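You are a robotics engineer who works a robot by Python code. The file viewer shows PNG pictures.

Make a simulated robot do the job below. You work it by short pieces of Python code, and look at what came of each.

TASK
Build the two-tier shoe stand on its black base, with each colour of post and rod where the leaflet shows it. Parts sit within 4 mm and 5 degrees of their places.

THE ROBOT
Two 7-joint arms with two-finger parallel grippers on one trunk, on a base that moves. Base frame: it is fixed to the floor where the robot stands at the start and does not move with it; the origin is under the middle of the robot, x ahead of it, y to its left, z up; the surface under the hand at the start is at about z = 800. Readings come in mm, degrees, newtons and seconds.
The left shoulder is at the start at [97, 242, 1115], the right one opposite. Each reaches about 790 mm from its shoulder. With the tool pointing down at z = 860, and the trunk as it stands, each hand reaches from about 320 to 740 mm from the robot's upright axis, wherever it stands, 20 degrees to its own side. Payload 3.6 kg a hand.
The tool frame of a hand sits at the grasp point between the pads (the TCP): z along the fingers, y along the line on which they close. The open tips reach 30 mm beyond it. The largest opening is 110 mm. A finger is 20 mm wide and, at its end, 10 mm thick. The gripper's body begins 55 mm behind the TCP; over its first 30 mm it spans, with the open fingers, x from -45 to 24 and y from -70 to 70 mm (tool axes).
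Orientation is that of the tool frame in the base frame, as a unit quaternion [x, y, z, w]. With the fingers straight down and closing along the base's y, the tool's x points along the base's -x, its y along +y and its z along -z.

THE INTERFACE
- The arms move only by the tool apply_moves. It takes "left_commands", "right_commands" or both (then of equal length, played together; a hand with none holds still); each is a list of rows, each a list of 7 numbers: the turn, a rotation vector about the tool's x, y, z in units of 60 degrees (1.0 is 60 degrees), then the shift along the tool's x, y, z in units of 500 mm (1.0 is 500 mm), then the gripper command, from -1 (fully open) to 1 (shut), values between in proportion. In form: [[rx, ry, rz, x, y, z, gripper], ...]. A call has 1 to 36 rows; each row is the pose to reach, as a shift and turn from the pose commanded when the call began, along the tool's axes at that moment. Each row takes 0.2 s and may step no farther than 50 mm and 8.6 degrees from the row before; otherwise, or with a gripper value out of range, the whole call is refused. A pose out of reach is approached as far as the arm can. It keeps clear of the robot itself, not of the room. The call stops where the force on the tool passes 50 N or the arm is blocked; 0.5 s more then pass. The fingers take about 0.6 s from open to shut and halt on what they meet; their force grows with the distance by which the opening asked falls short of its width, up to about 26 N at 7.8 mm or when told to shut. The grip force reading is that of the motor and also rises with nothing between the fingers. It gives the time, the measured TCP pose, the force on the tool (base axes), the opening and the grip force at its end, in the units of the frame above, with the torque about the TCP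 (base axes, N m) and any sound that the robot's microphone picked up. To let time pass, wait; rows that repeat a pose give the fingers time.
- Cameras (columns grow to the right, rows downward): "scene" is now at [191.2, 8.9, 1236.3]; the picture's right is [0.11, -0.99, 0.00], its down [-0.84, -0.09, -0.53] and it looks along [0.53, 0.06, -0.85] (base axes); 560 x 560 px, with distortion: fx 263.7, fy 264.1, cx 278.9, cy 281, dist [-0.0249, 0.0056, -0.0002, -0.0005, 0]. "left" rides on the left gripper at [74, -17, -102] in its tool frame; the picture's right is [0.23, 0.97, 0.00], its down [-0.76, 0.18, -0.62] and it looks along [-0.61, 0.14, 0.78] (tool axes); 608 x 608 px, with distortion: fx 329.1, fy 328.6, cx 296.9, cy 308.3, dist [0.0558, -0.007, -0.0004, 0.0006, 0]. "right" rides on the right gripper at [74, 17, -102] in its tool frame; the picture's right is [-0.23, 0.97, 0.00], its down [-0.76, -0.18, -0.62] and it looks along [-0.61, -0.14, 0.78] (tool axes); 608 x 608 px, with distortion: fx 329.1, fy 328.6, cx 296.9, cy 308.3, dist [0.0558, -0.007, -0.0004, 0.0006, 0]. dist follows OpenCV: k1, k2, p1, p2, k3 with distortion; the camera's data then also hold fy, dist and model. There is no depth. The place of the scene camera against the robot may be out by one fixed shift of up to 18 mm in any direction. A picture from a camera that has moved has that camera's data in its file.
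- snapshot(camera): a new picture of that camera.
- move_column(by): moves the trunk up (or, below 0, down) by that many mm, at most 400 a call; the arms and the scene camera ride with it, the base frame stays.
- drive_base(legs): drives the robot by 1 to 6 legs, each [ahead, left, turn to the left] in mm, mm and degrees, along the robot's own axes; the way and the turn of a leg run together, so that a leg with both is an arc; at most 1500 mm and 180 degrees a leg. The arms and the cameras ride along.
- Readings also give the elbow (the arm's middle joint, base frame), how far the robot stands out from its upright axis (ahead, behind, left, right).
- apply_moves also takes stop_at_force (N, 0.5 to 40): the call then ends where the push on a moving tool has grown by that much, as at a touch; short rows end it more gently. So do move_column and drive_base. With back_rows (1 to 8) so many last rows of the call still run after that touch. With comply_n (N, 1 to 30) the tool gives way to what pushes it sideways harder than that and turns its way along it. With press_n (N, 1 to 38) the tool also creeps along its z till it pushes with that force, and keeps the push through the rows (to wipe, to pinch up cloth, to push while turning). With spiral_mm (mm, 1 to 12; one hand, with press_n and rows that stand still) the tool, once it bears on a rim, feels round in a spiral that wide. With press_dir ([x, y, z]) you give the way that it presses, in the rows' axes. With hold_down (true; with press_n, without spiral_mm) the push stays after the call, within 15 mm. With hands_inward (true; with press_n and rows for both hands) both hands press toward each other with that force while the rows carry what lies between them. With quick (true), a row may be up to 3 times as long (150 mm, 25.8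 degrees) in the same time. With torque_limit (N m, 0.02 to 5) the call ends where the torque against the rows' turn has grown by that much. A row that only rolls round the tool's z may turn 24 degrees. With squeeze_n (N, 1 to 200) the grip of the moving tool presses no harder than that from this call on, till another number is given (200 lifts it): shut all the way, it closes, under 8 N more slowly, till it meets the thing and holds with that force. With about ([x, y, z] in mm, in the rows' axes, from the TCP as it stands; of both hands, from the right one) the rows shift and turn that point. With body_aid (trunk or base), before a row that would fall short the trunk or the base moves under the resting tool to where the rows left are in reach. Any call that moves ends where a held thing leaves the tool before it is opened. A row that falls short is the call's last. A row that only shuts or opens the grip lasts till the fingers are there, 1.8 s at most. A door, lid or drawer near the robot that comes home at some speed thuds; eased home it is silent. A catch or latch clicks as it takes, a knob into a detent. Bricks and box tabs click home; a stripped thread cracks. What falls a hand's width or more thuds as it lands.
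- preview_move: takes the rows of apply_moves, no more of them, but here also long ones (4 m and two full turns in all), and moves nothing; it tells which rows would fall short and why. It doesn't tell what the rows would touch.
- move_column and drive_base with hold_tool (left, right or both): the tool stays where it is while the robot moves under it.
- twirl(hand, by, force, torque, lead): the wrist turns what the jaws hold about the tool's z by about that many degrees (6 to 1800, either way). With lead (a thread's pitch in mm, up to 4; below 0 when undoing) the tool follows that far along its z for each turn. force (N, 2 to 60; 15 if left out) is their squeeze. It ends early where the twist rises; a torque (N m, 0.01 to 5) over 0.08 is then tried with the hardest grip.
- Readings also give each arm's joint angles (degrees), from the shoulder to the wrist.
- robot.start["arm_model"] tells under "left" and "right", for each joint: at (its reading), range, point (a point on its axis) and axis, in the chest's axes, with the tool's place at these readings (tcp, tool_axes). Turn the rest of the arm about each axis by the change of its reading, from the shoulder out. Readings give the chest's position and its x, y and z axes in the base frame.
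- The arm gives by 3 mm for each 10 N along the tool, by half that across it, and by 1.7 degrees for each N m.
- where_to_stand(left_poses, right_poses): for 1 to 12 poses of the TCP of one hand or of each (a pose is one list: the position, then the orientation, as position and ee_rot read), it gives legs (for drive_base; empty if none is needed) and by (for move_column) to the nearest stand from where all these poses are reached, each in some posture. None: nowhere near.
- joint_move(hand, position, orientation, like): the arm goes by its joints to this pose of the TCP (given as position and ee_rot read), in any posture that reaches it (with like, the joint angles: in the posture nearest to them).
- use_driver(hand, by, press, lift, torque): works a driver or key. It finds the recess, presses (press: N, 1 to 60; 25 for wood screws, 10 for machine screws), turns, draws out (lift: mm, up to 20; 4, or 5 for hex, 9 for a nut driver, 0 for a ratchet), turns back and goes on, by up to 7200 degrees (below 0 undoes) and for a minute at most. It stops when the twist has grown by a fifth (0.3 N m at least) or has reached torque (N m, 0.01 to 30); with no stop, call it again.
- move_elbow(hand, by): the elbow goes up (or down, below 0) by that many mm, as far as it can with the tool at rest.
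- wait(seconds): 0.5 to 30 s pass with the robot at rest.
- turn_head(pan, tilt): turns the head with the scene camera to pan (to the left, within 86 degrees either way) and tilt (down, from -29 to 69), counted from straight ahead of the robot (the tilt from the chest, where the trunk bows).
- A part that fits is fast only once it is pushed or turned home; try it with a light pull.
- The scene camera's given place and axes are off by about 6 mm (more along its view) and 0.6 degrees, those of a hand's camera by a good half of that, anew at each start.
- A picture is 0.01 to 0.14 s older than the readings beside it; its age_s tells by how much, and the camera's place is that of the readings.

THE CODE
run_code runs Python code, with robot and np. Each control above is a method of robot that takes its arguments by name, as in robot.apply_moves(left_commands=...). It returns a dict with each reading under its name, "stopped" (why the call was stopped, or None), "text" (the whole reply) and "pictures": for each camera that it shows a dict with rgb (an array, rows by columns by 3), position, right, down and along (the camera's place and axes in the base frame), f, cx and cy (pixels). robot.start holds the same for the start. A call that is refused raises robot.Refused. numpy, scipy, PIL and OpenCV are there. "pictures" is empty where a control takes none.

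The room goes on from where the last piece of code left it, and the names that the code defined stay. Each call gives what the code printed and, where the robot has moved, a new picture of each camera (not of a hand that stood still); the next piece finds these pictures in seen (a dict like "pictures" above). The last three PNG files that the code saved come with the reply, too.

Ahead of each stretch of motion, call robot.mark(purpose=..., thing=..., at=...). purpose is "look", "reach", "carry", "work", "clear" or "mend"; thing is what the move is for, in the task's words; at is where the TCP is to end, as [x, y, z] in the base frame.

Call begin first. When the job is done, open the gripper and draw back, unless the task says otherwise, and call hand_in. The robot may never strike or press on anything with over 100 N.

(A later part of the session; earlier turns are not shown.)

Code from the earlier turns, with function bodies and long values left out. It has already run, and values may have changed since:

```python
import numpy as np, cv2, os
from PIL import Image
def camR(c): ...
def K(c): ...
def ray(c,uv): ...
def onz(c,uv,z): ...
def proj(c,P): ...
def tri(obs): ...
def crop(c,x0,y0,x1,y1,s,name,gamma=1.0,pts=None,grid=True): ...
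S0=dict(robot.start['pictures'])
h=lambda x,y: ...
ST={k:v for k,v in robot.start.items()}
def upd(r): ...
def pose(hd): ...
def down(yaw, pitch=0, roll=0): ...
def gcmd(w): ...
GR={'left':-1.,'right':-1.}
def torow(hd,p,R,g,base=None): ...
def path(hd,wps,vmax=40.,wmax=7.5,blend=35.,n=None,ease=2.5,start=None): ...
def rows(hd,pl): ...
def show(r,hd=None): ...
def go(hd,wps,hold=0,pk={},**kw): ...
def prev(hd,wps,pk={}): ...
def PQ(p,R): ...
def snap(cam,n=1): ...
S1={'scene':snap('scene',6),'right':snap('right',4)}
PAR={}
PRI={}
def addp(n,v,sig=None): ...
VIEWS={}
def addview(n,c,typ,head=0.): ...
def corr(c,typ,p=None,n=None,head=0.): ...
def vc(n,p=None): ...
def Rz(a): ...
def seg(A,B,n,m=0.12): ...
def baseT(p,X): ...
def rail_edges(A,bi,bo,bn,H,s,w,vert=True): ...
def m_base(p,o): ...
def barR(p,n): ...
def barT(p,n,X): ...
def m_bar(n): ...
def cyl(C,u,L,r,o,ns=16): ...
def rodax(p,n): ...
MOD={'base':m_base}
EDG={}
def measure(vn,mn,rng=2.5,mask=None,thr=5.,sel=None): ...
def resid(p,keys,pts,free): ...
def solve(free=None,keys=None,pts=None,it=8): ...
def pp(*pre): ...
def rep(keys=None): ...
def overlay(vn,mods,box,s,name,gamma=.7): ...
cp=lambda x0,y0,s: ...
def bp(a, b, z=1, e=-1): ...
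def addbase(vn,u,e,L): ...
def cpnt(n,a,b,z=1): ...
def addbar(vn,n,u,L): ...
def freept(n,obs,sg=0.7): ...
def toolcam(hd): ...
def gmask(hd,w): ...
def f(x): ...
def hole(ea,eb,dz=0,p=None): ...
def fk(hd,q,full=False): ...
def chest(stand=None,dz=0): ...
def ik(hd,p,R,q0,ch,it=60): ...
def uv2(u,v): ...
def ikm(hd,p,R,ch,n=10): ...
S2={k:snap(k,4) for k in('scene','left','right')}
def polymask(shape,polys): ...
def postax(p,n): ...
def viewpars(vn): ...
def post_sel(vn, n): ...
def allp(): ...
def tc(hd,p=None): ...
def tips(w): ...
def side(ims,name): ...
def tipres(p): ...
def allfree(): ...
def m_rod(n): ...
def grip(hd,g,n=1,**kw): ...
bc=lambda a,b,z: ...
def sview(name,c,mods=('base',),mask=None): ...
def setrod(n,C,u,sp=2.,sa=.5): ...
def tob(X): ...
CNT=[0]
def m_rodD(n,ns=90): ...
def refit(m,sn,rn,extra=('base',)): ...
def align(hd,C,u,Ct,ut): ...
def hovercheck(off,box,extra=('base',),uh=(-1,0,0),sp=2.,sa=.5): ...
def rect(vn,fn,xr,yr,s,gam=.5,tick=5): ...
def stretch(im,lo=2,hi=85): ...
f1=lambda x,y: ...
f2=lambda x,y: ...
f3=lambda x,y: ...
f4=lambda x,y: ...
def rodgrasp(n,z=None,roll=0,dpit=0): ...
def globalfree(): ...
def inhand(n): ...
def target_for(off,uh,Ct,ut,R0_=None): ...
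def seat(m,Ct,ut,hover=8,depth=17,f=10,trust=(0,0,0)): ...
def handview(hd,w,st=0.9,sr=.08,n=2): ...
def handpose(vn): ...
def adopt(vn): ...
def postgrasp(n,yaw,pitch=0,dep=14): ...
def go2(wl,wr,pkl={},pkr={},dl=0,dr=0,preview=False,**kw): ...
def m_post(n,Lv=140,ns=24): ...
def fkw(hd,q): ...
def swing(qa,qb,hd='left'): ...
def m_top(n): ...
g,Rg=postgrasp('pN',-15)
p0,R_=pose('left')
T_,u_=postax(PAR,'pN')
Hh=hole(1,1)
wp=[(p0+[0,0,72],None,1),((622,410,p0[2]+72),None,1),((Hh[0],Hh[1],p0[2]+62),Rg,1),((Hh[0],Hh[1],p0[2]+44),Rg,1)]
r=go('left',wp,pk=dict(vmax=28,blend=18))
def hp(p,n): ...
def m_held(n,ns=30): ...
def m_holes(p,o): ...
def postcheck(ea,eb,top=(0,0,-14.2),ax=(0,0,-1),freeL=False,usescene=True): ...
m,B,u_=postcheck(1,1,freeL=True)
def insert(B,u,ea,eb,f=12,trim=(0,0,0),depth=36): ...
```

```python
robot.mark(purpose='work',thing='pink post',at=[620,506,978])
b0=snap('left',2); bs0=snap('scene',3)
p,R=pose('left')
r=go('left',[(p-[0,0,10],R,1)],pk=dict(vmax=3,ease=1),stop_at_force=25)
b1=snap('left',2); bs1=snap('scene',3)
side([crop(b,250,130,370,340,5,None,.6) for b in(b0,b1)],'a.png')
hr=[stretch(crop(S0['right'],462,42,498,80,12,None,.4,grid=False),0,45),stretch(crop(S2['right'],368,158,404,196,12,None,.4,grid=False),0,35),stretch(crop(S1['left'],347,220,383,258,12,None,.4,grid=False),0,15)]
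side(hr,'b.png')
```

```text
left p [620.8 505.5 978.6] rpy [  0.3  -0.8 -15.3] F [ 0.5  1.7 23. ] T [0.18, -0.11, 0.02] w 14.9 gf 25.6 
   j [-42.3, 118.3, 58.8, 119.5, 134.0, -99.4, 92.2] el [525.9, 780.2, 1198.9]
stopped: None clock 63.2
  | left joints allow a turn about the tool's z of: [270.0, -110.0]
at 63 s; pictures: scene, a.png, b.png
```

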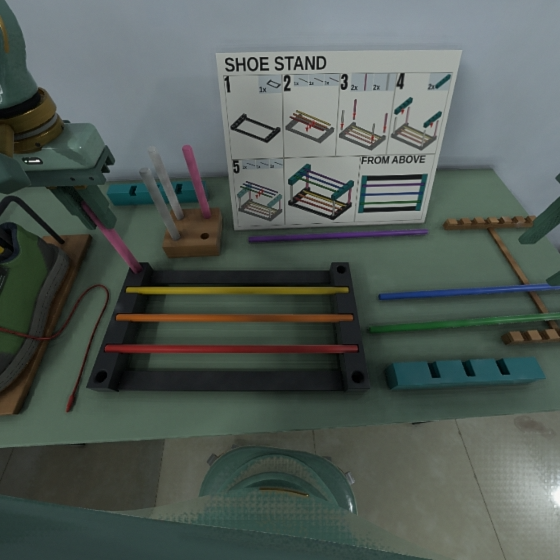

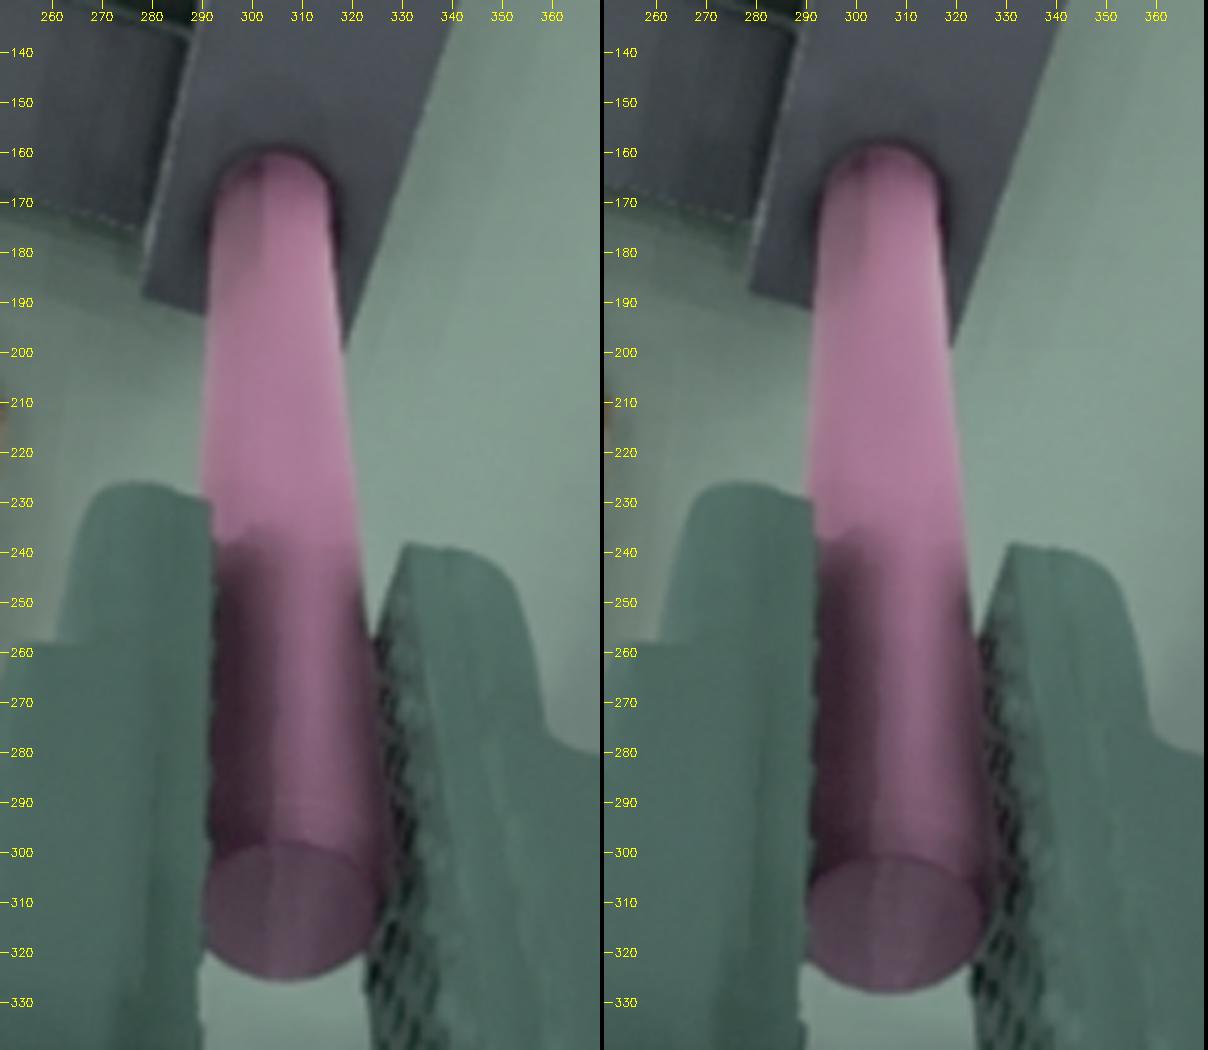

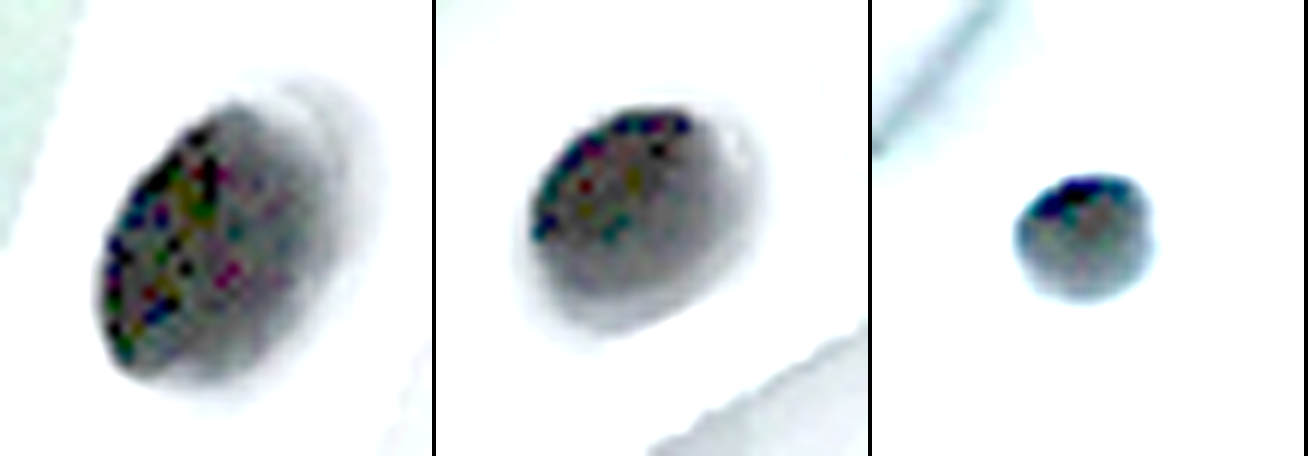

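```python
p,R=pose('left')
r=go('left',[(p+[0,0,10.5],R,1)],pk=dict(vmax=4,ease=1),hold=2)
b2=snap('left',2)
side([crop(b,250,130,370,340,4,None,.6) for b in(b0,b1,b2)],'a.png')
```

```text
left p [621.4 506.8 981.4] rpy [ -0.1  -0.5 -15.3] F [ 1.1 -0.3 -1.1] T [0.0, -0.16, 0.02] w 14.8 gf 25.9 
   j [-41.5, 118.1, 58.5, 119.6, 134.6, -99.5, 92.0] el [525.8, 778.3, 1199.0]
stopped: None clock 64.5
  | left joints allow a turn about the tool's z of: [270.0, -110.0]
at 65 s; pictures: scene, a.png
```

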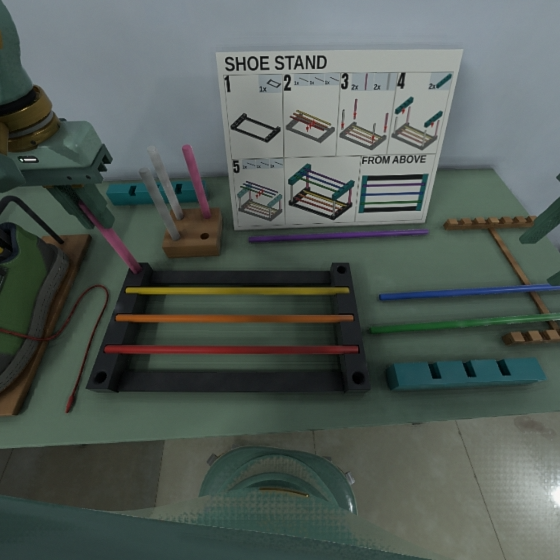

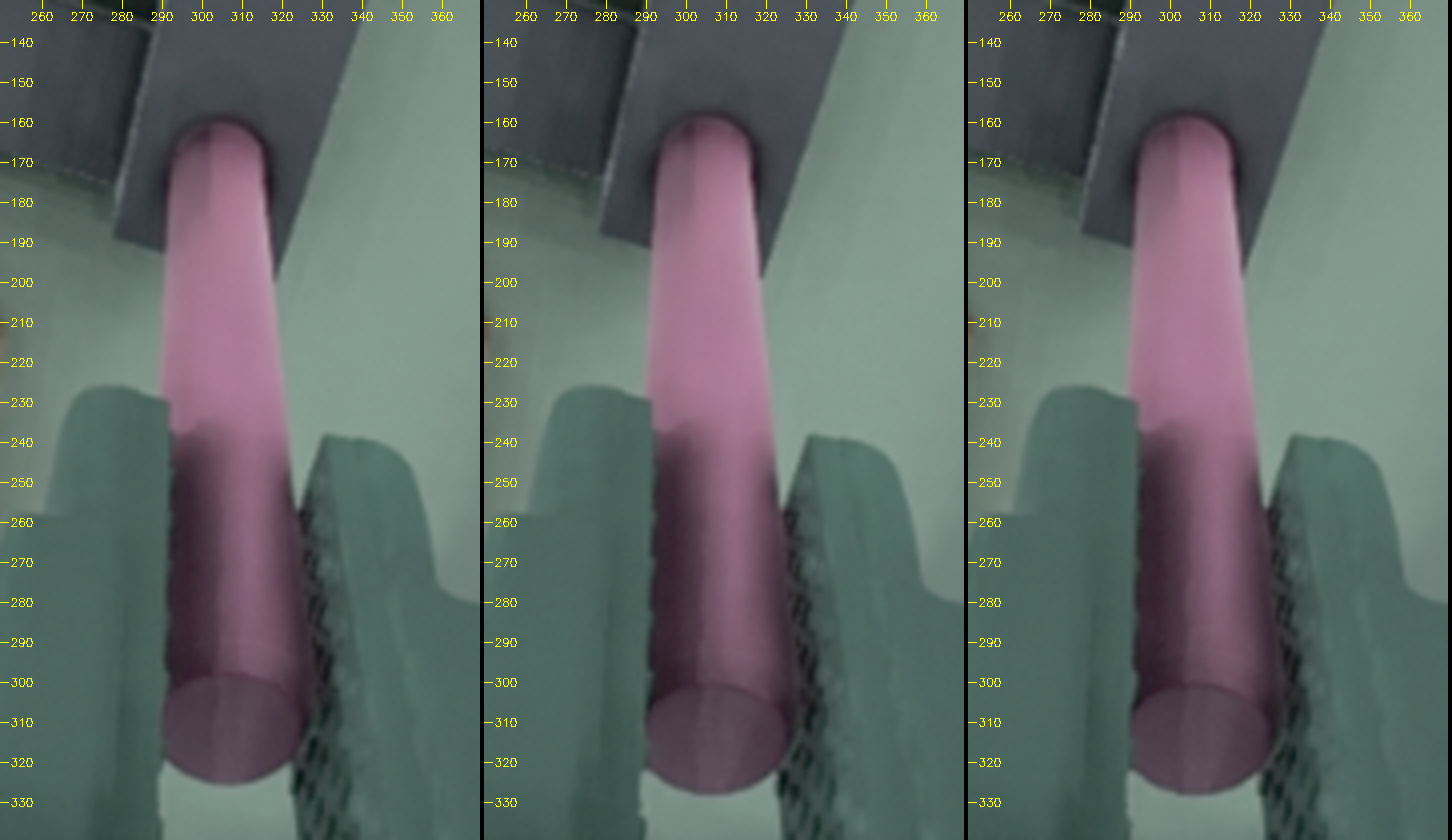

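```python
p,R=pose('left')
robot.mark(purpose='clear',thing='pink post',at=[621,506,1110])
r=upd(robot.apply_moves(left_commands=[[0,0,0,0,0,2/500,1],[0,0,0,0,0,2/500,gcmd(34)],[0,0,0,0,0,2/500,gcmd(34)]])); GR['left']=gcmd(34); show(r,'left')
p,R=pose('left')
r=go('left',[(p+[0,0,125],R,None)])
a_=onz(vc('s2'),(425,223),PAR['zt']); b_=onz(vc('s2'),(235,230),PAR['zt']); print(a_,b_)
ul=(a_-b_)/np.linalg.norm(a_-b_); nl=np.array([-ul[1],ul[0],0]); up=np.array([0,0,1])*np.cos(np.radians(30))+nl*np.sin(np.radians(30))
fl=lambda x,y:b_+x[:,None]*ul+y[:,None]*up
Image.fromarray(rect('r4',fl,(100,300),(0,140),7,.9,10)).save('a.png')
```

```text
left p [619.3 506.8 977.8] rpy [ -0.1  -0.  -15.3] F [ 0.3 -0.4  0. ] T [0.01, 0.04, -0.01] w 33.9 gf 0.0 
   j [-41.8, 118.3, 58.3, 119.3, 134.8, -99.4, 91.8] el [523.7, 779.0, 1201.6]
stopped: None clock 65.4
  | left joints allow a turn about the tool's z of: [270.0, -110.0]
left p [ 620.6  506.  1103.4] rpy [ -0.1  -0.  -15.3] F [-1.1 -0.2 -0.1] T [0.01, 0.01, 0.0] w 33.9 gf 0.0 
   j [-24.5, 124.1, 57.5, 109.8, 158.3, -115.1, 94.0] el [502.4, 770.9, 1258.8]
stopped: None clock 67.1
  | left joints allow a turn about the tool's z of: [280.0, -100.0]
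[583.  -95.9 806.4] [692.  312.6 806.4]
at 67 s; pictures: scene, left, a.png
```

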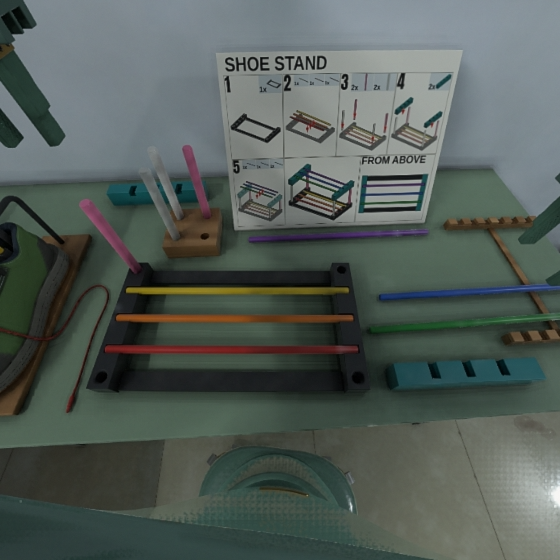

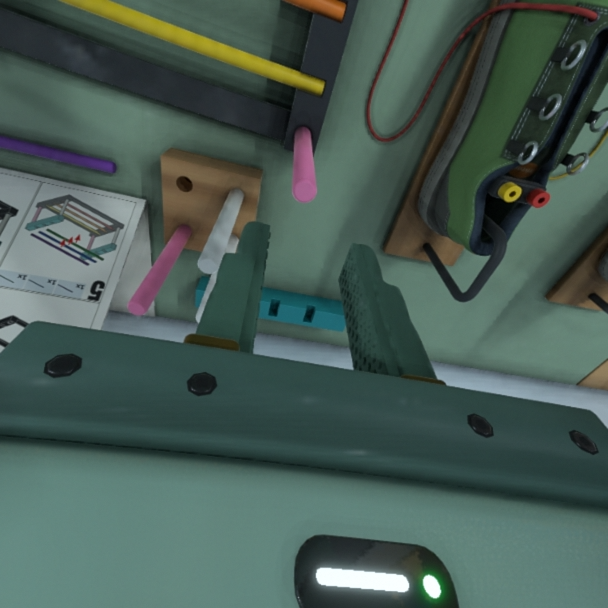

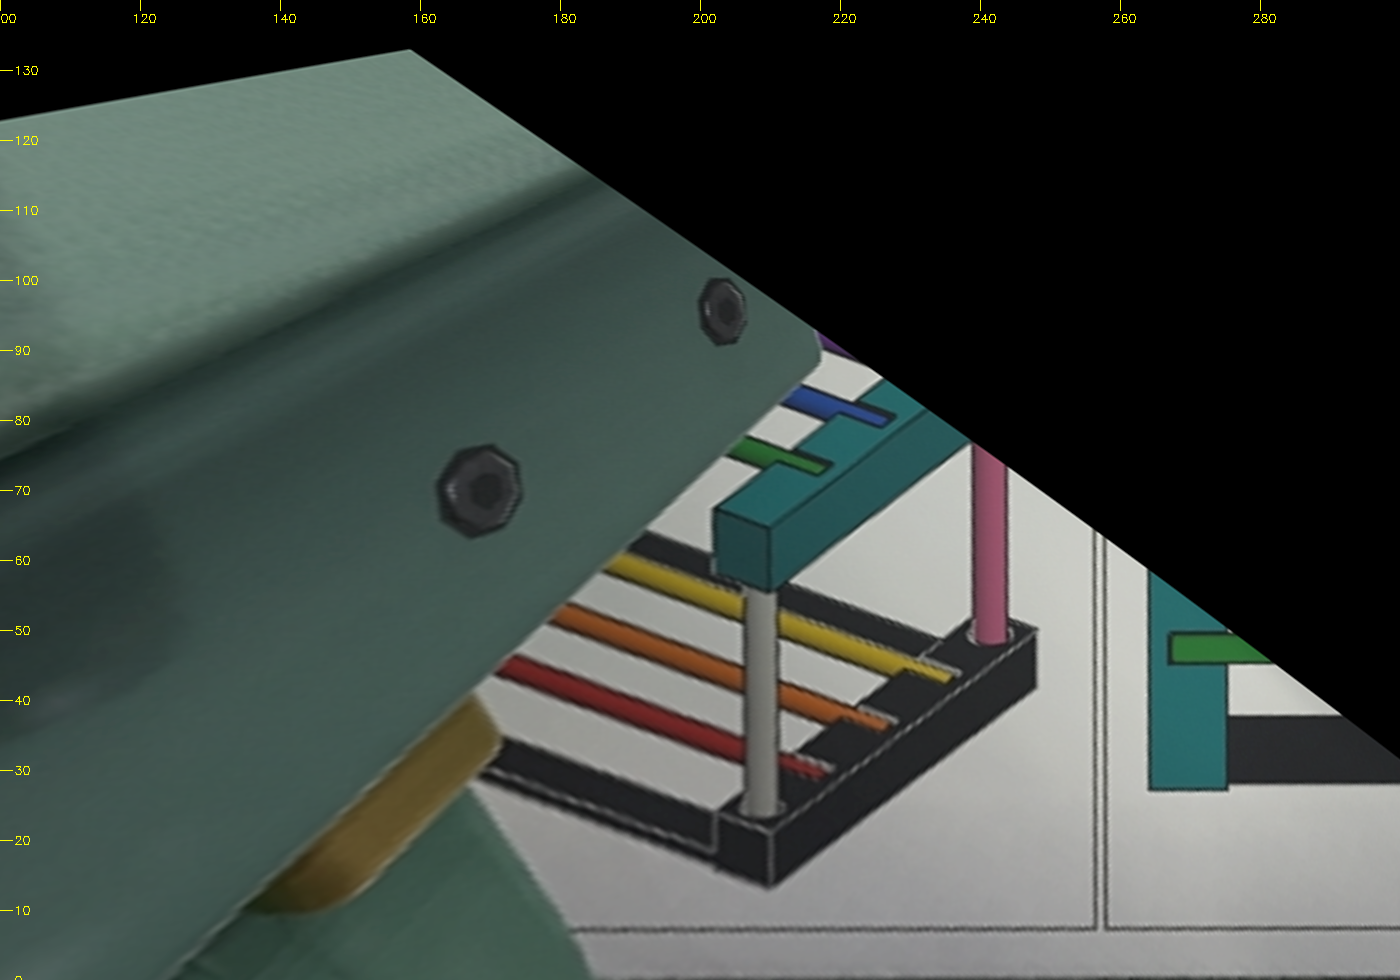

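```python
ch=chest(); c_,Rc=ch
qa=np.array(ST['left_joint angles'])
for Pb,Rb in [((650,420,1110),down(-15)),((640,450,1110),down(-15)),((690,385,1110),down(-15)),((716,362,1100),down(-15)),((690,385,1130),down(-15))]:
    for q0 in ([135,50,-103,107,153,-118,105],):
        qb,e,m_,el=ik('left',Pb,Rb,q0,ch); s=swing(qa,qb); print(Pb,qb,round(e,1),'dev %.0f sink %.0f umax %.0f'%s[:3]); print(np.round(s[3][::4]).astype(int).tolist())
```

```text
(650, 420, 1110) [ 135.9   42.8 -102.4   94.4  157.4 -122.6  102.7] 0.0 dev 155 sink -71 umax 526
[[618, 506, 1103], [643, 629, 1107], [649, 648, 1058], [658, 565, 1032], [651, 462, 1056], [650, 420, 1110]]
(640, 450, 1110) [ 138.9   48.1 -104.3   99.9  158.3 -122.9  102.7] 0.0 dev 152 sink -63 umax 508
[[618, 506, 1103], [638, 626, 1109], [641, 649, 1065], [647, 575, 1040], [641, 484, 1061], [640, 450, 1110]]
(690, 385, 1110) [ 130.3   34.6  -99.    79.8  155.6 -125.8   99.1] 0.0 dev 174 sink -93 umax 573
[[618, 506, 1103], [654, 638, 1105], [669, 661, 1044], [688, 565, 1010], [688, 444, 1038], [690, 385, 1110]]
(716, 362, 1100) [ 125.3   29.1  -95.4   69.7  152.6 -128.    96.5] 0.0 dev 192 sink -113 umax 604
[[618, 506, 1103], [662, 646, 1102], [683, 672, 1031], [708, 569, 987], [713, 434, 1015], [716, 362, 1100]]
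(690, 385, 1130) [ 132.8   33.3 -100.    77.1  159.  -128.2   99.3] 0.0 dev 174 sink -87 umax 573
[[618, 506, 1103], [654, 640, 1107], [670, 661, 1047], [690, 563, 1016], [690, 441, 1050], [690, 385, 1130]]
at 67 s; pictures: none, as the robot has not moved
```

```python
best=[]
for Pb in [(620,470,1125),(600,470,1120),(610,450,1130),(620,450,1140),(640,430,1150),(600,440,1120),(590,420,1130)]:
    qb,e,m_,el=ik('left',Pb,down(-15),[135,50,-103,107,153,-118,105],ch); s=swing(qa,qb); print(Pb,qb,round(e,1),'dev %.0f sink %.0f umax %.0f'%s[:3],'zmin %.0f'%s[3][:,2].min()); best.append((Pb,qb))
```

```text
(620, 470, 1125) [ 144.3   51.3 -106.5  104.2  162.4 -124.6  104.7] 0.0 dev 147 sink -48 umax 484 zmin 1055
(600, 470, 1120) [ 145.    52.5 -106.   109.   162.5 -123.2  107.4] 0.0 dev 141 sink -44 umax 474 zmin 1059
(610, 450, 1130) [ 144.2   48.1 -105.5  103.9  163.  -123.4  106.7] 0.7 dev 143 sink -46 umax 481 zmin 1057
(620, 450, 1140) [ 145.6   46.9 -107.1  100.4  163.  -124.4  104.7] 6.7 dev 147 sink -47 umax 493 zmin 1056
(640, 430, 1150) [ 143.6   42.1 -106.2   92.6  163.  -126.   103. ] 9.1 dev 154 sink -54 umax 519 zmin 1049
(600, 440, 1120) [ 142.5   47.5 -104.1  106.2  161.5 -121.3  108.5] 0.0 dev 139 sink -48 umax 475 zmin 1055
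(590, 420, 1130) [ 142.9   43.8 -103.2  104.8  163.  -121.   110.6] 0.3 dev 135 sink -44 umax 477 zmin 1059
at 67 s; pictures: none, as the robot has not moved
```

```python
g,Rg=postgrasp('pF',-15)
robot.mark(purpose='reach',thing='pink post',at=list(map(float,g)))
Pb,qb=best[5]
r=upd(robot.joint_move(hand='left',position=list(map(float,Pb)),orientation=list(map(float,down(-15).as_quat())),like=list(map(float,qb)))); show(r,'left')
assert r['stopped'] is None and r['left_joint angles'][0]>60
r=go('left',[(g+[0,0,85],Rg,None),(g+[0,0,50],Rg,None)],pk=dict(blend=30))
def prepost(n,others=()):
    vn=handview('left',34)
    fr=[n+k for k in('x','y','a','b')]; old={k:PRI[k] for k in fr}
    for k in fr[:2]: PRI[k]=(PAR[k],.7)
    for k in fr[2:]: PRI[k]=(PAR[k],.4)
    for rg in (4,2.5):
        measure(vn,n+'D',rg,thr=8)
        for o in others: measure(vn,o,min(rg,3),thr=8)
        keys=[k for k in EDG if k[0]==vn]; solve(viewpars(vn)+fr,keys=keys,pts=[])
    rep(keys); pp(' '.join(fr)); adopt(vn)
    overlay(vn,[n+'D']+list(others),(100,0,520,400),2.5,'a.png')
    for k in keys: del EDG[k]
prepost('pF',('wND','base','purple'))
```

```text
left p [ 599.8  439.6 1119.3] rpy [  0.    0.  -14.9] F [ 0.2  0.2 -0.2] T [0.0, 0.02, -0.04] w 33.9 gf 0.1 
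   j [142.4, 47.6, -104.2, 106.6, 161.0, -120.9, 108.6] el [533.6, 717.4, 1258.4]
stopped: None clock 72.2
left p [ 717.7  360.2 1024.2] rpy [  0.    0.  -14.9] F [ 0.5  0.  -0.2] T [0.0, -0.03, 0.0] w 33.9 gf 0.0 
   j [120.8, 32.0, -101.1, 77.2, 142.1, -112.7, 90.3] el [582.2, 616.3, 1196.0]
stopped: None clock 74.1
  | left joints allow a turn about the tool's z of: [300.0, -110.0]
v12/pFD:53,0.08  v12/wND:53,0.18  v12/base:5,0.18  v12/purple:15,0.35  
pFx=716.91(0.18)  pFy=361.55(0.21)  pFa=-0.58(0.27)  pFb=0.08(0.09)
seen hand pose minus reading [-1.2 -0.1  1.1] [0.07, -0.2, 0.04]
at 74 s; pictures: scene, left, a.png
```

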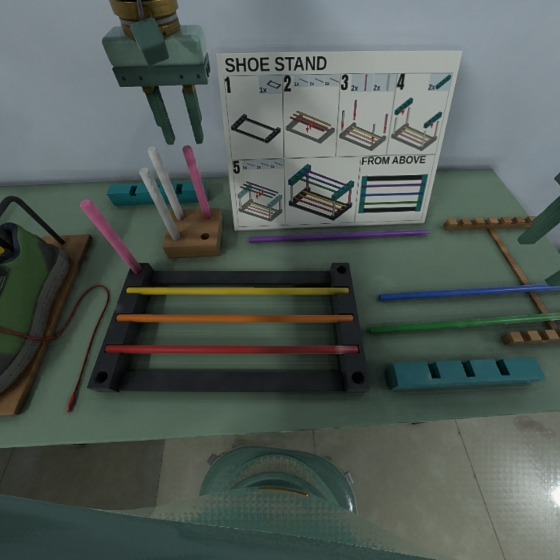

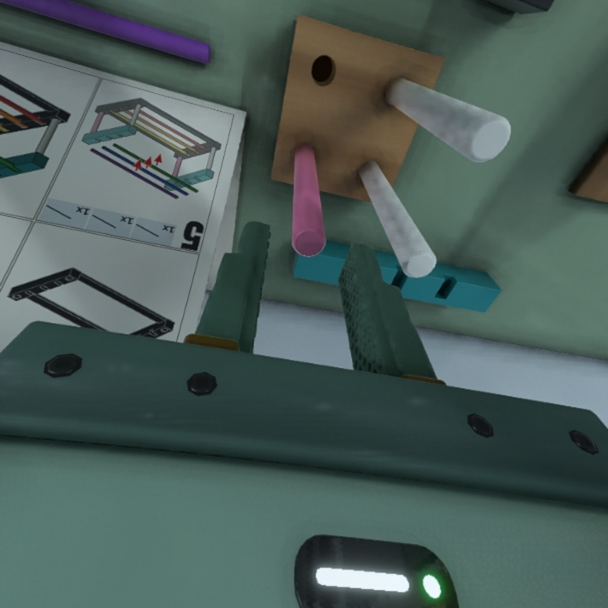

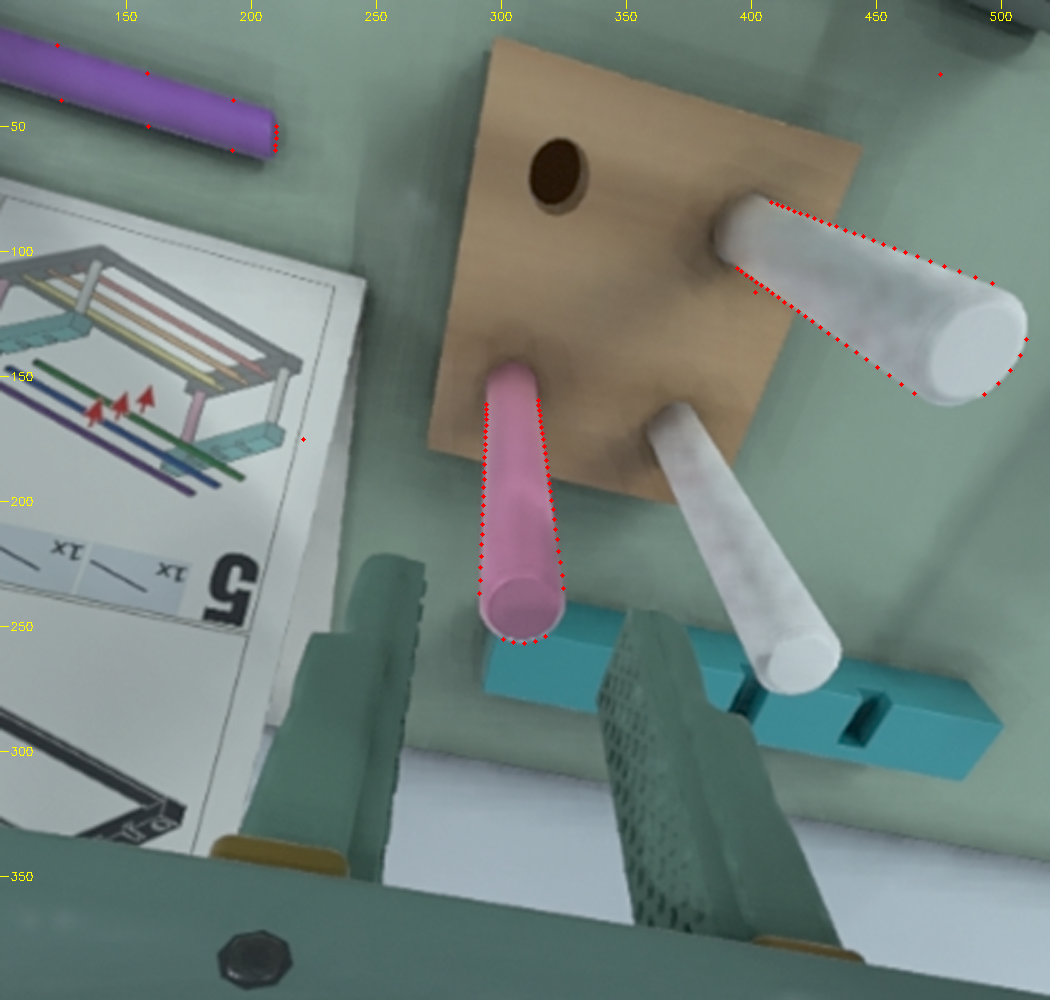

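```python
def takepost(n):
    g,Rg=postgrasp(n,-15)
    r=go('left',[(g,Rg,None)],pk=dict(vmax=22,ease=1.5))
    assert r['stopped'] is None and abs(np.array(r['left_contact_force'])).max()<4
    r=grip('left',1.)
    assert 13<r['left_grip_width']<18
    p0,R_=pose('left'); T_,u_=postax(PAR,n); top=R_.inv().apply(T_-p0); print('top in hand',top,R_.inv().apply(u_)*57.3)
    top[1]=0; return p0,top
p0,top=takepost('pF')
Hh=hole(1,-1); Rt=down(-35)
wp=[(p0+[0,0,72],None,1),((Hh[0],Hh[1],p0[2]+68),Rt,1),((Hh[0],Hh[1],p0[2]+40),Rt,1)]
prev('left',wp+[((Hh[0],Hh[1],p0[2]),Rt,1)],dict(vmax=32,blend=22))
robot.mark(purpose='carry',thing='pink post',at=[float(Hh[0]),float(Hh[1]),980.])
r=go('left',wp,pk=dict(vmax=32,blend=22))
m,B,u_=postcheck(1,-1,top)
```

```text
left p [716.3 363.4 975. ] rpy [  0.   -0.1 -14.9] F [-0.4 -0.2  0.1] T [-0.02, 0.01, -0.01] w 33.9 gf 0.1 
   j [115.3, 33.7, -101.0, 80.4, 134.8, -106.7, 88.9] el [587.4, 624.8, 1171.2]
stopped: None clock 75.3
  | left joints allow a turn about the tool's z of: [290.0, -110.0]
left p [716.8 363.  975.1] rpy [  0.1   0.1 -15.1] F [0.1 0.9 0. ] T [-0.02, -0.01, 0.04] w 15.2 gf 25.8 
   j [115.2, 33.4, -101.0, 79.9, 135.3, -107.0, 88.5] el [588.2, 624.2, 1170.2]
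stopped: None clock 75.8
  | left joints allow a turn about the tool's z of: [290.0, -110.0]
top in hand [ -0.4  -1.4 -13.5] [  0.7   0.  -57.3]
17 every row is in reach
left p [ 507.8  156.1 1015. ] rpy [ -0.5   0.2 -35. ] F [ 0.5 -0.3 -1.1] T [-0.01, 0.02, 0.04] w 15.1 gf 26.0 
   j [121.4, -1.5, -97.5, 76.8, 143.5, -104.6, 98.7] el [537.1, 442.8, 1211.6]
stopped: None clock 79.4
  | left joints allow a turn about the tool's z of: [310.0, -90.0]
v14/base:17,0.37  hs13/base:119,0.22  v14/h13:42,0.12  hs13/h13:38,0.31  
h13x=509.15(0.82)  h13y=153.60(0.43)  h13z=1028.44(0.58)  h13a=0.56(0.30)  h13b=0.75(0.15)
Lp=176.95(1.03)
bottom minus hole [-0.  -2.8 11.2] in base axes [ 0.9 -2.7 11.2]
seen hand pose minus reading [-0.5 -2.2  0.5] [-0.01, -0.13, -0.02]
top in hand [ -1.7   0.8 -12.9] bottom [ -1.8  -0.7 164. ]
at 79 s; pictures: scene, left, a.png
```

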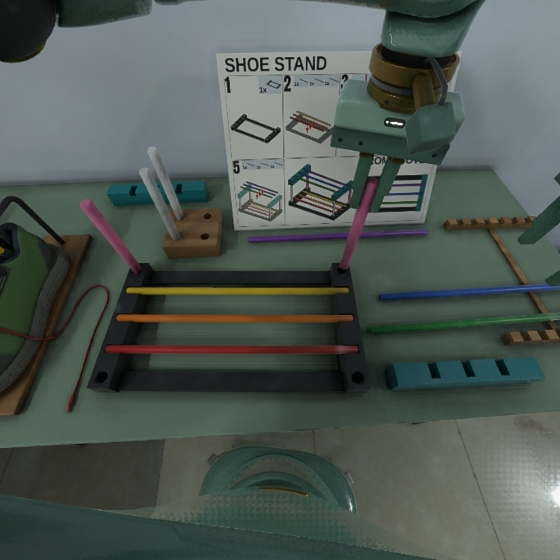

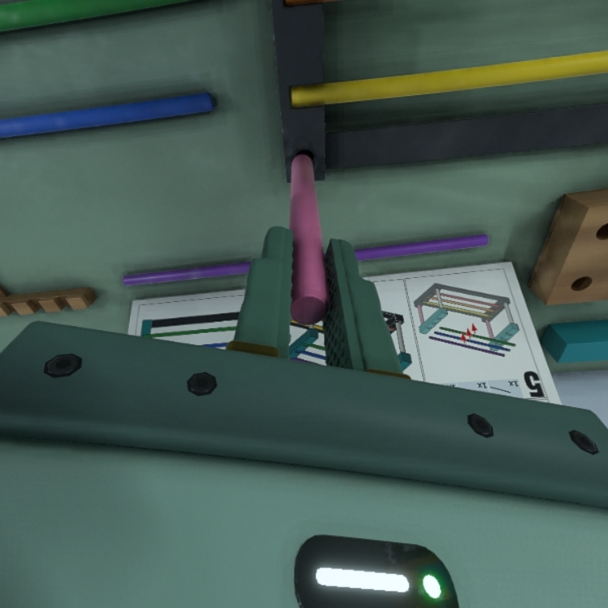

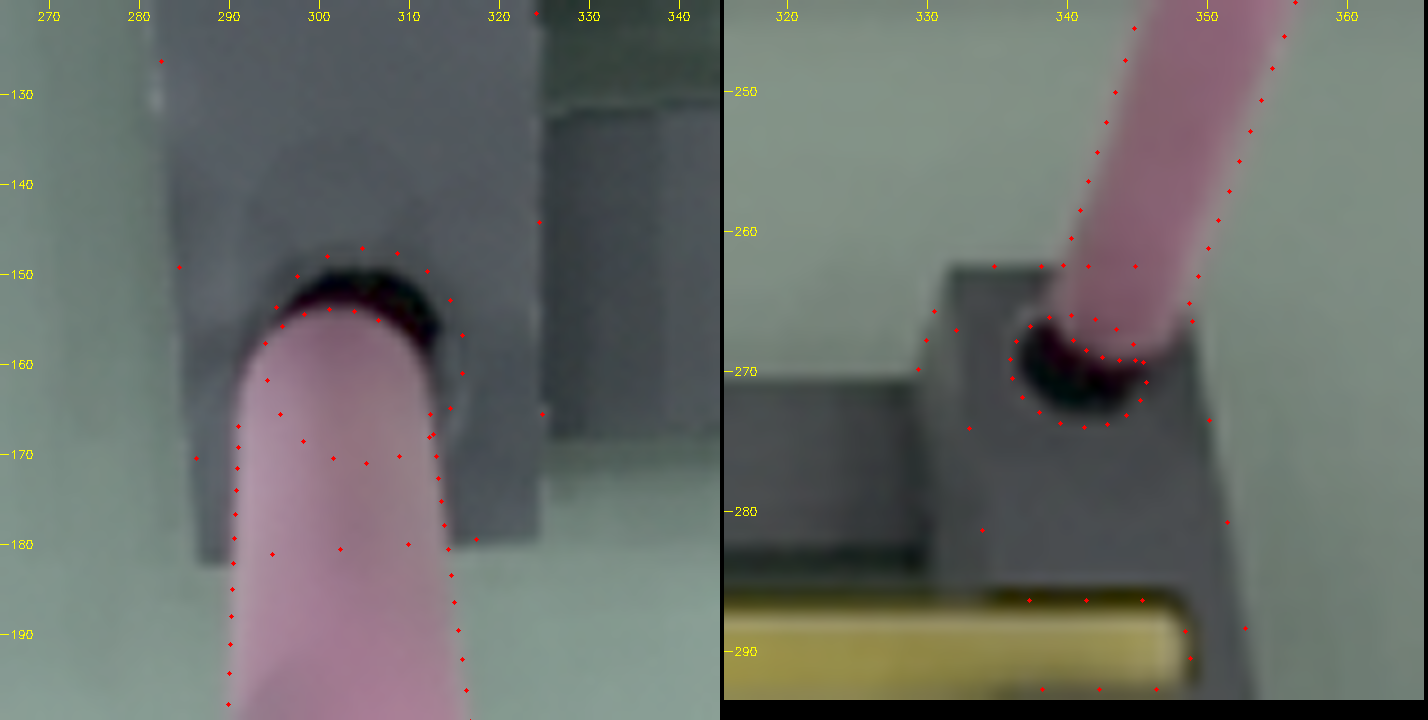

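```python
u2=np.array([np.radians(.35),np.radians(.55),1]);u2/=np.linalg.norm(u2)
d=insert(B,u2,1,-1,trim=(0.4,-0.3,0),depth=32)
```

```text
left p [506.5 156.9 981.6] rpy [ -0.   -0.4 -35.3] F [ 0.1 -1.1  2.2] T [0.03, -0.02, 0.01] w 15.1 gf 25.9 
   j [118.1, -1.3, -99.1, 79.1, 138.2, -101.0, 98.8] el [537.8, 441.3, 1194.2]
stopped: stopped in row 10 (left hand): the force on the tool changed by as much as was asked; the commanded pose now lies on the row's line, as far along as the tool got clock 82.1
  | left joints allow a turn about the tool's z of: [310.0, -100.0] | stopped in row 10 (left hand): the force on the tool changed by as much as was asked; the commanded pose now lies on the row's line, as far along as the tool got
target [ 506.6  154.7 1009.4] depth 22.79873217197951
at 82 s; pictures: scene, left
```

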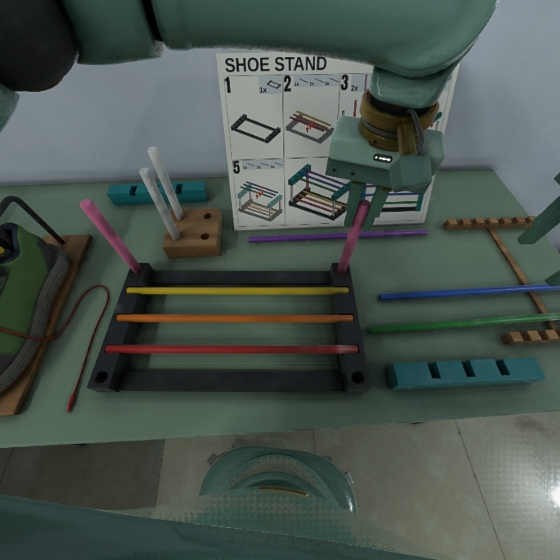

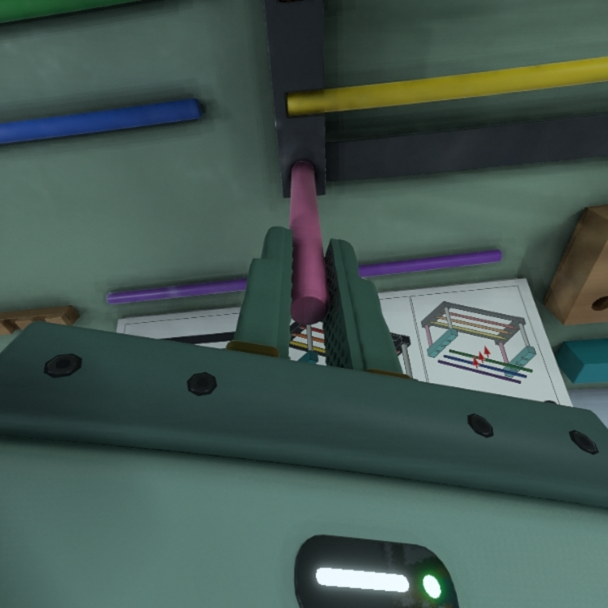

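```python
robot.mark(purpose='clear',thing='pink post',at=[506,156,1055])
grip('left',gcmd(34))
g,Rg=postgrasp('wN',-15); p,R=pose('left')
wp=[(p+[0,0,85],None,None),(g+[0,0,88],Rg,None),(g+[0,0,50],Rg,None)]
robot.mark(purpose='reach',thing='white post',at=list(map(float,g)))
r=go('left',wp,pk=dict(blend=28))
prepost('wN',('base',))
```

```text
left p [506.6 155.  981.2] rpy [  0.6  -0.  -35.1] F [-0.7  0.6  0.5] T [-0.01, 0.0, 0.01] w 34.1 gf 0.0 
   j [118.1, -1.8, -99.3, 78.5, 138.6, -101.5, 98.8] el [543.0, 440.5, 1193.4]
stopped: None clock 82.6
  | left joints allow a turn about the tool's z of: [310.0, -100.0]
left p [ 678.1  430.7 1023.7] rpy [ -0.5   0.3 -15.3] F [-0.4  0.5 -0.6] T [-0.01, -0.03, 0.01] w 34.1 gf 0.0 
   j [125.9, 46.6, -104.4, 97.0, 142.3, -110.7, 93.5] el [566.6, 699.4, 1200.6]
stopped: None clock 85.9
  | left joints allow a turn about the tool's z of: [300.0, -100.0]
v15/wND:51,0.12  v15/base:8,0.52  
wNx=676.86(0.36)  wNy=429.70(0.35)  wNa=-0.67(0.29)  wNb=0.04(0.10)
seen hand pose minus reading [-0.6 -1.1  0.7] [0.17, -0.26, 0.02]
at 86 s; pictures: scene, left, a.png
```

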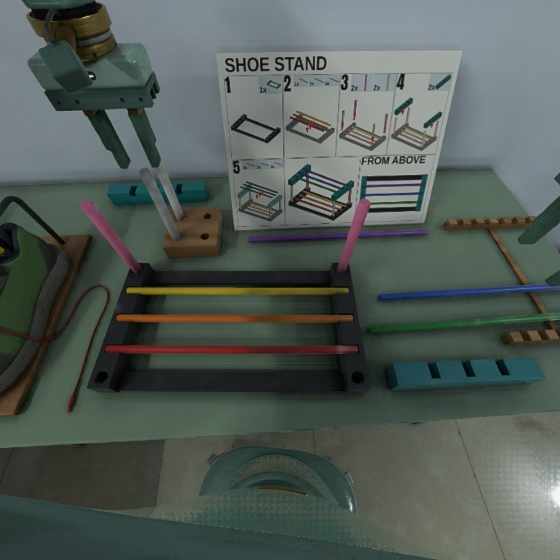

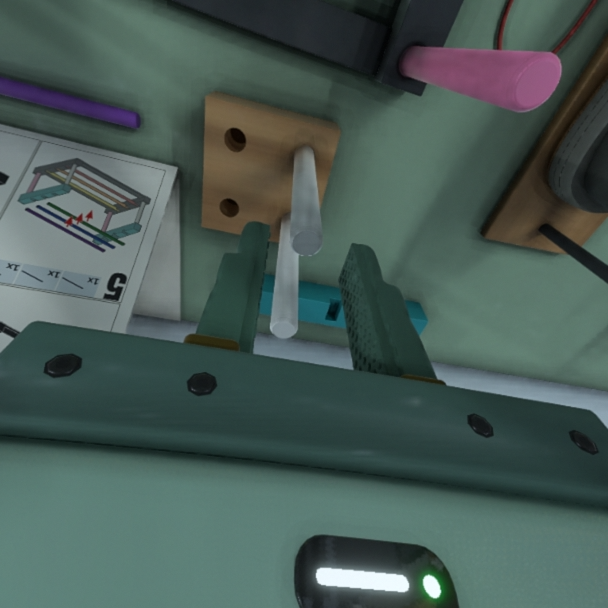

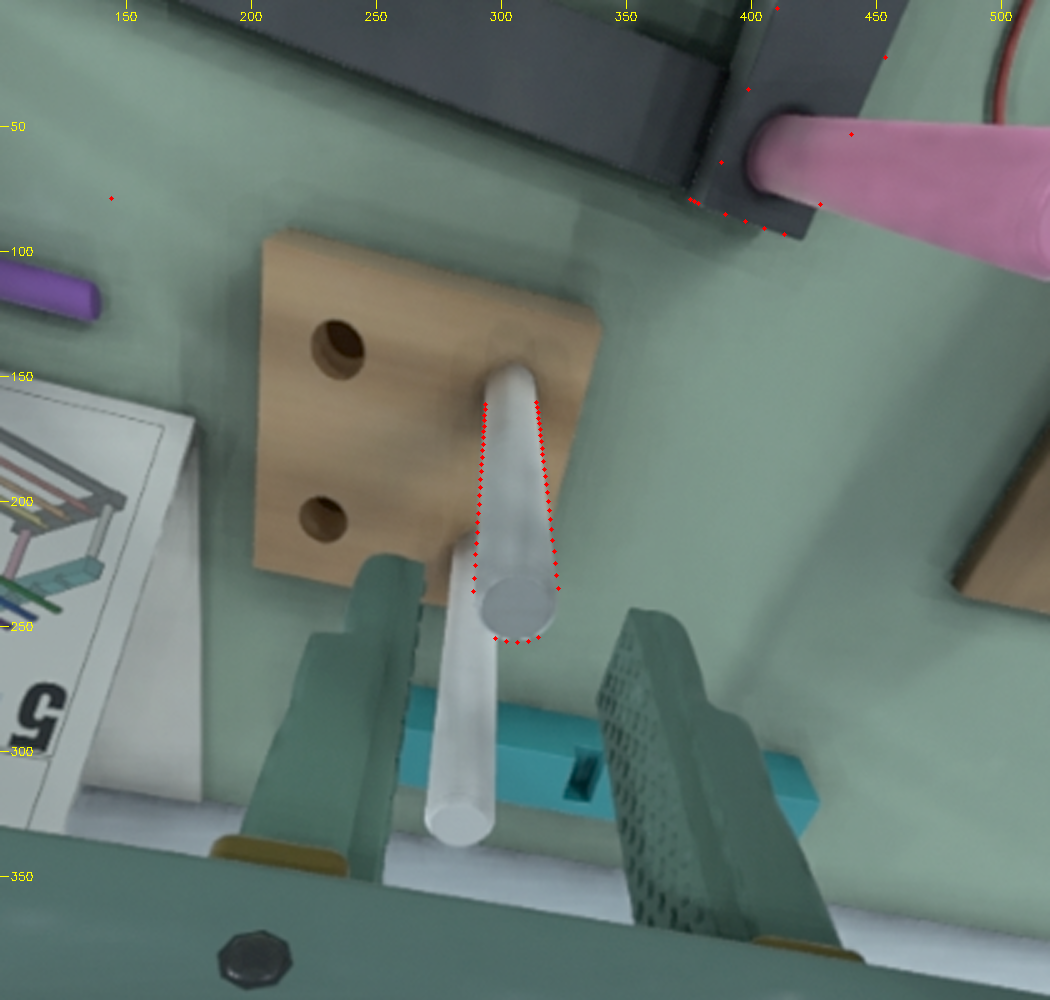

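```python
p0,top=takepost('wN')
Hh=hole(-1,-1)
for yaw in (-40,-70,-100):
    Rt=down(yaw)
    wp=[(p0+[0,0,72],None,1),((Hh[0],Hh[1],p0[2]+64),Rt,1),((Hh[0],Hh[1],p0[2]+40),Rt,1)]
    print(yaw,end=' ');prev('left',wp+[((Hh[0],Hh[1],p0[2]),Rt,1)],dict(vmax=32,blend=22))
```

```text
left p [676.1 431.  972.9] rpy [  0.2   0.3 -14.8] F [0.  0.6 0.2] T [0.01, 0.02, -0.02] w 34.1 gf 0.1 
   j [119.8, 47.4, -104.8, 99.5, 134.3, -104.9, 92.8] el [572.1, 697.2, 1178.1]
stopped: None clock 87.0
  | left joints allow a turn about the tool's z of: [300.0, -100.0]
left p [676.3 430.8 973.3] rpy [  0.3  -0.2 -14.8] F [ 0.1  0.1 -1.2] T [-0.02, 0.01, 0.02] w 15.0 gf 25.8 
   j [119.8, 47.5, -104.7, 99.8, 133.8, -104.6, 92.9] el [572.0, 702.7, 1178.5]
stopped: None clock 87.6
  | left joints allow a turn about the tool's z of: [300.0, -100.0]
top in hand [ -0.9  -0.8 -15.5] [  0.5   0.1 -57.3]
-40 20 every row is in reach
-70 20 every row is in reach
-100 20 every row is in reach
at 88 s; pictures: scene, left
```

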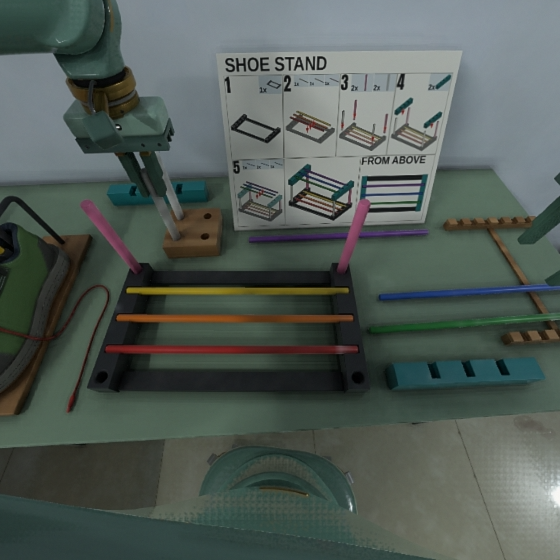

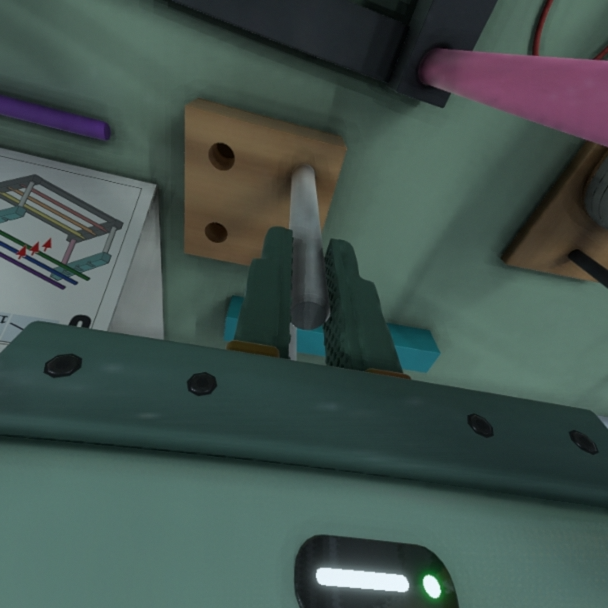

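```python
Rt=down(-40)
wp=[(p0+[0,0,72],None,1),((Hh[0],Hh[1],p0[2]+66),Rt,1),((Hh[0],Hh[1],p0[2]+40),Rt,1)]
robot.mark(purpose='carry',thing='white post',at=[float(Hh[0]),float(Hh[1]),980.])
r=go('left',wp,pk=dict(vmax=34,blend=22))
m,B,u_=postcheck(-1,-1,top)
```

```text
left p [ 329.2  211.6 1015.1] rpy [  0.1   0.1 -40. ] F [ 0.2 -0.6 -0.7] T [0.01, 0.01, 0.0] w 15.0 gf 26.1 
   j [130.6, -5.5, -92.9, 107.6, 142.9, -91.7, 120.9] el [503.4, 436.0, 1260.0]
stopped: None clock 91.5
  | left joints allow a turn about the tool's z of: [340.0, -80.0]
v17/base:11,0.19  hs16/base:117,0.20  v17/h16:39,0.09  hs16/h16:37,0.09  
h16x=329.61(0.53)  h16y=210.57(0.47)  h16z=1030.74(0.62)  h16a=-0.03(0.20)  h16b=0.15(0.16)
Lp=176.95(1.03)
bottom minus hole [ 1.  -2.2 13.4] in base axes [ 1.7 -1.8 13.4]
seen hand pose minus reading [ 0.3 -0.8 -1.8] [-0.15, -0.07, -0.08]
top in hand [ -0.2  -0.1 -17.4] bottom [ -0.6  -0.4 159.5]
at 92 s; pictures: scene, left, a.png
```

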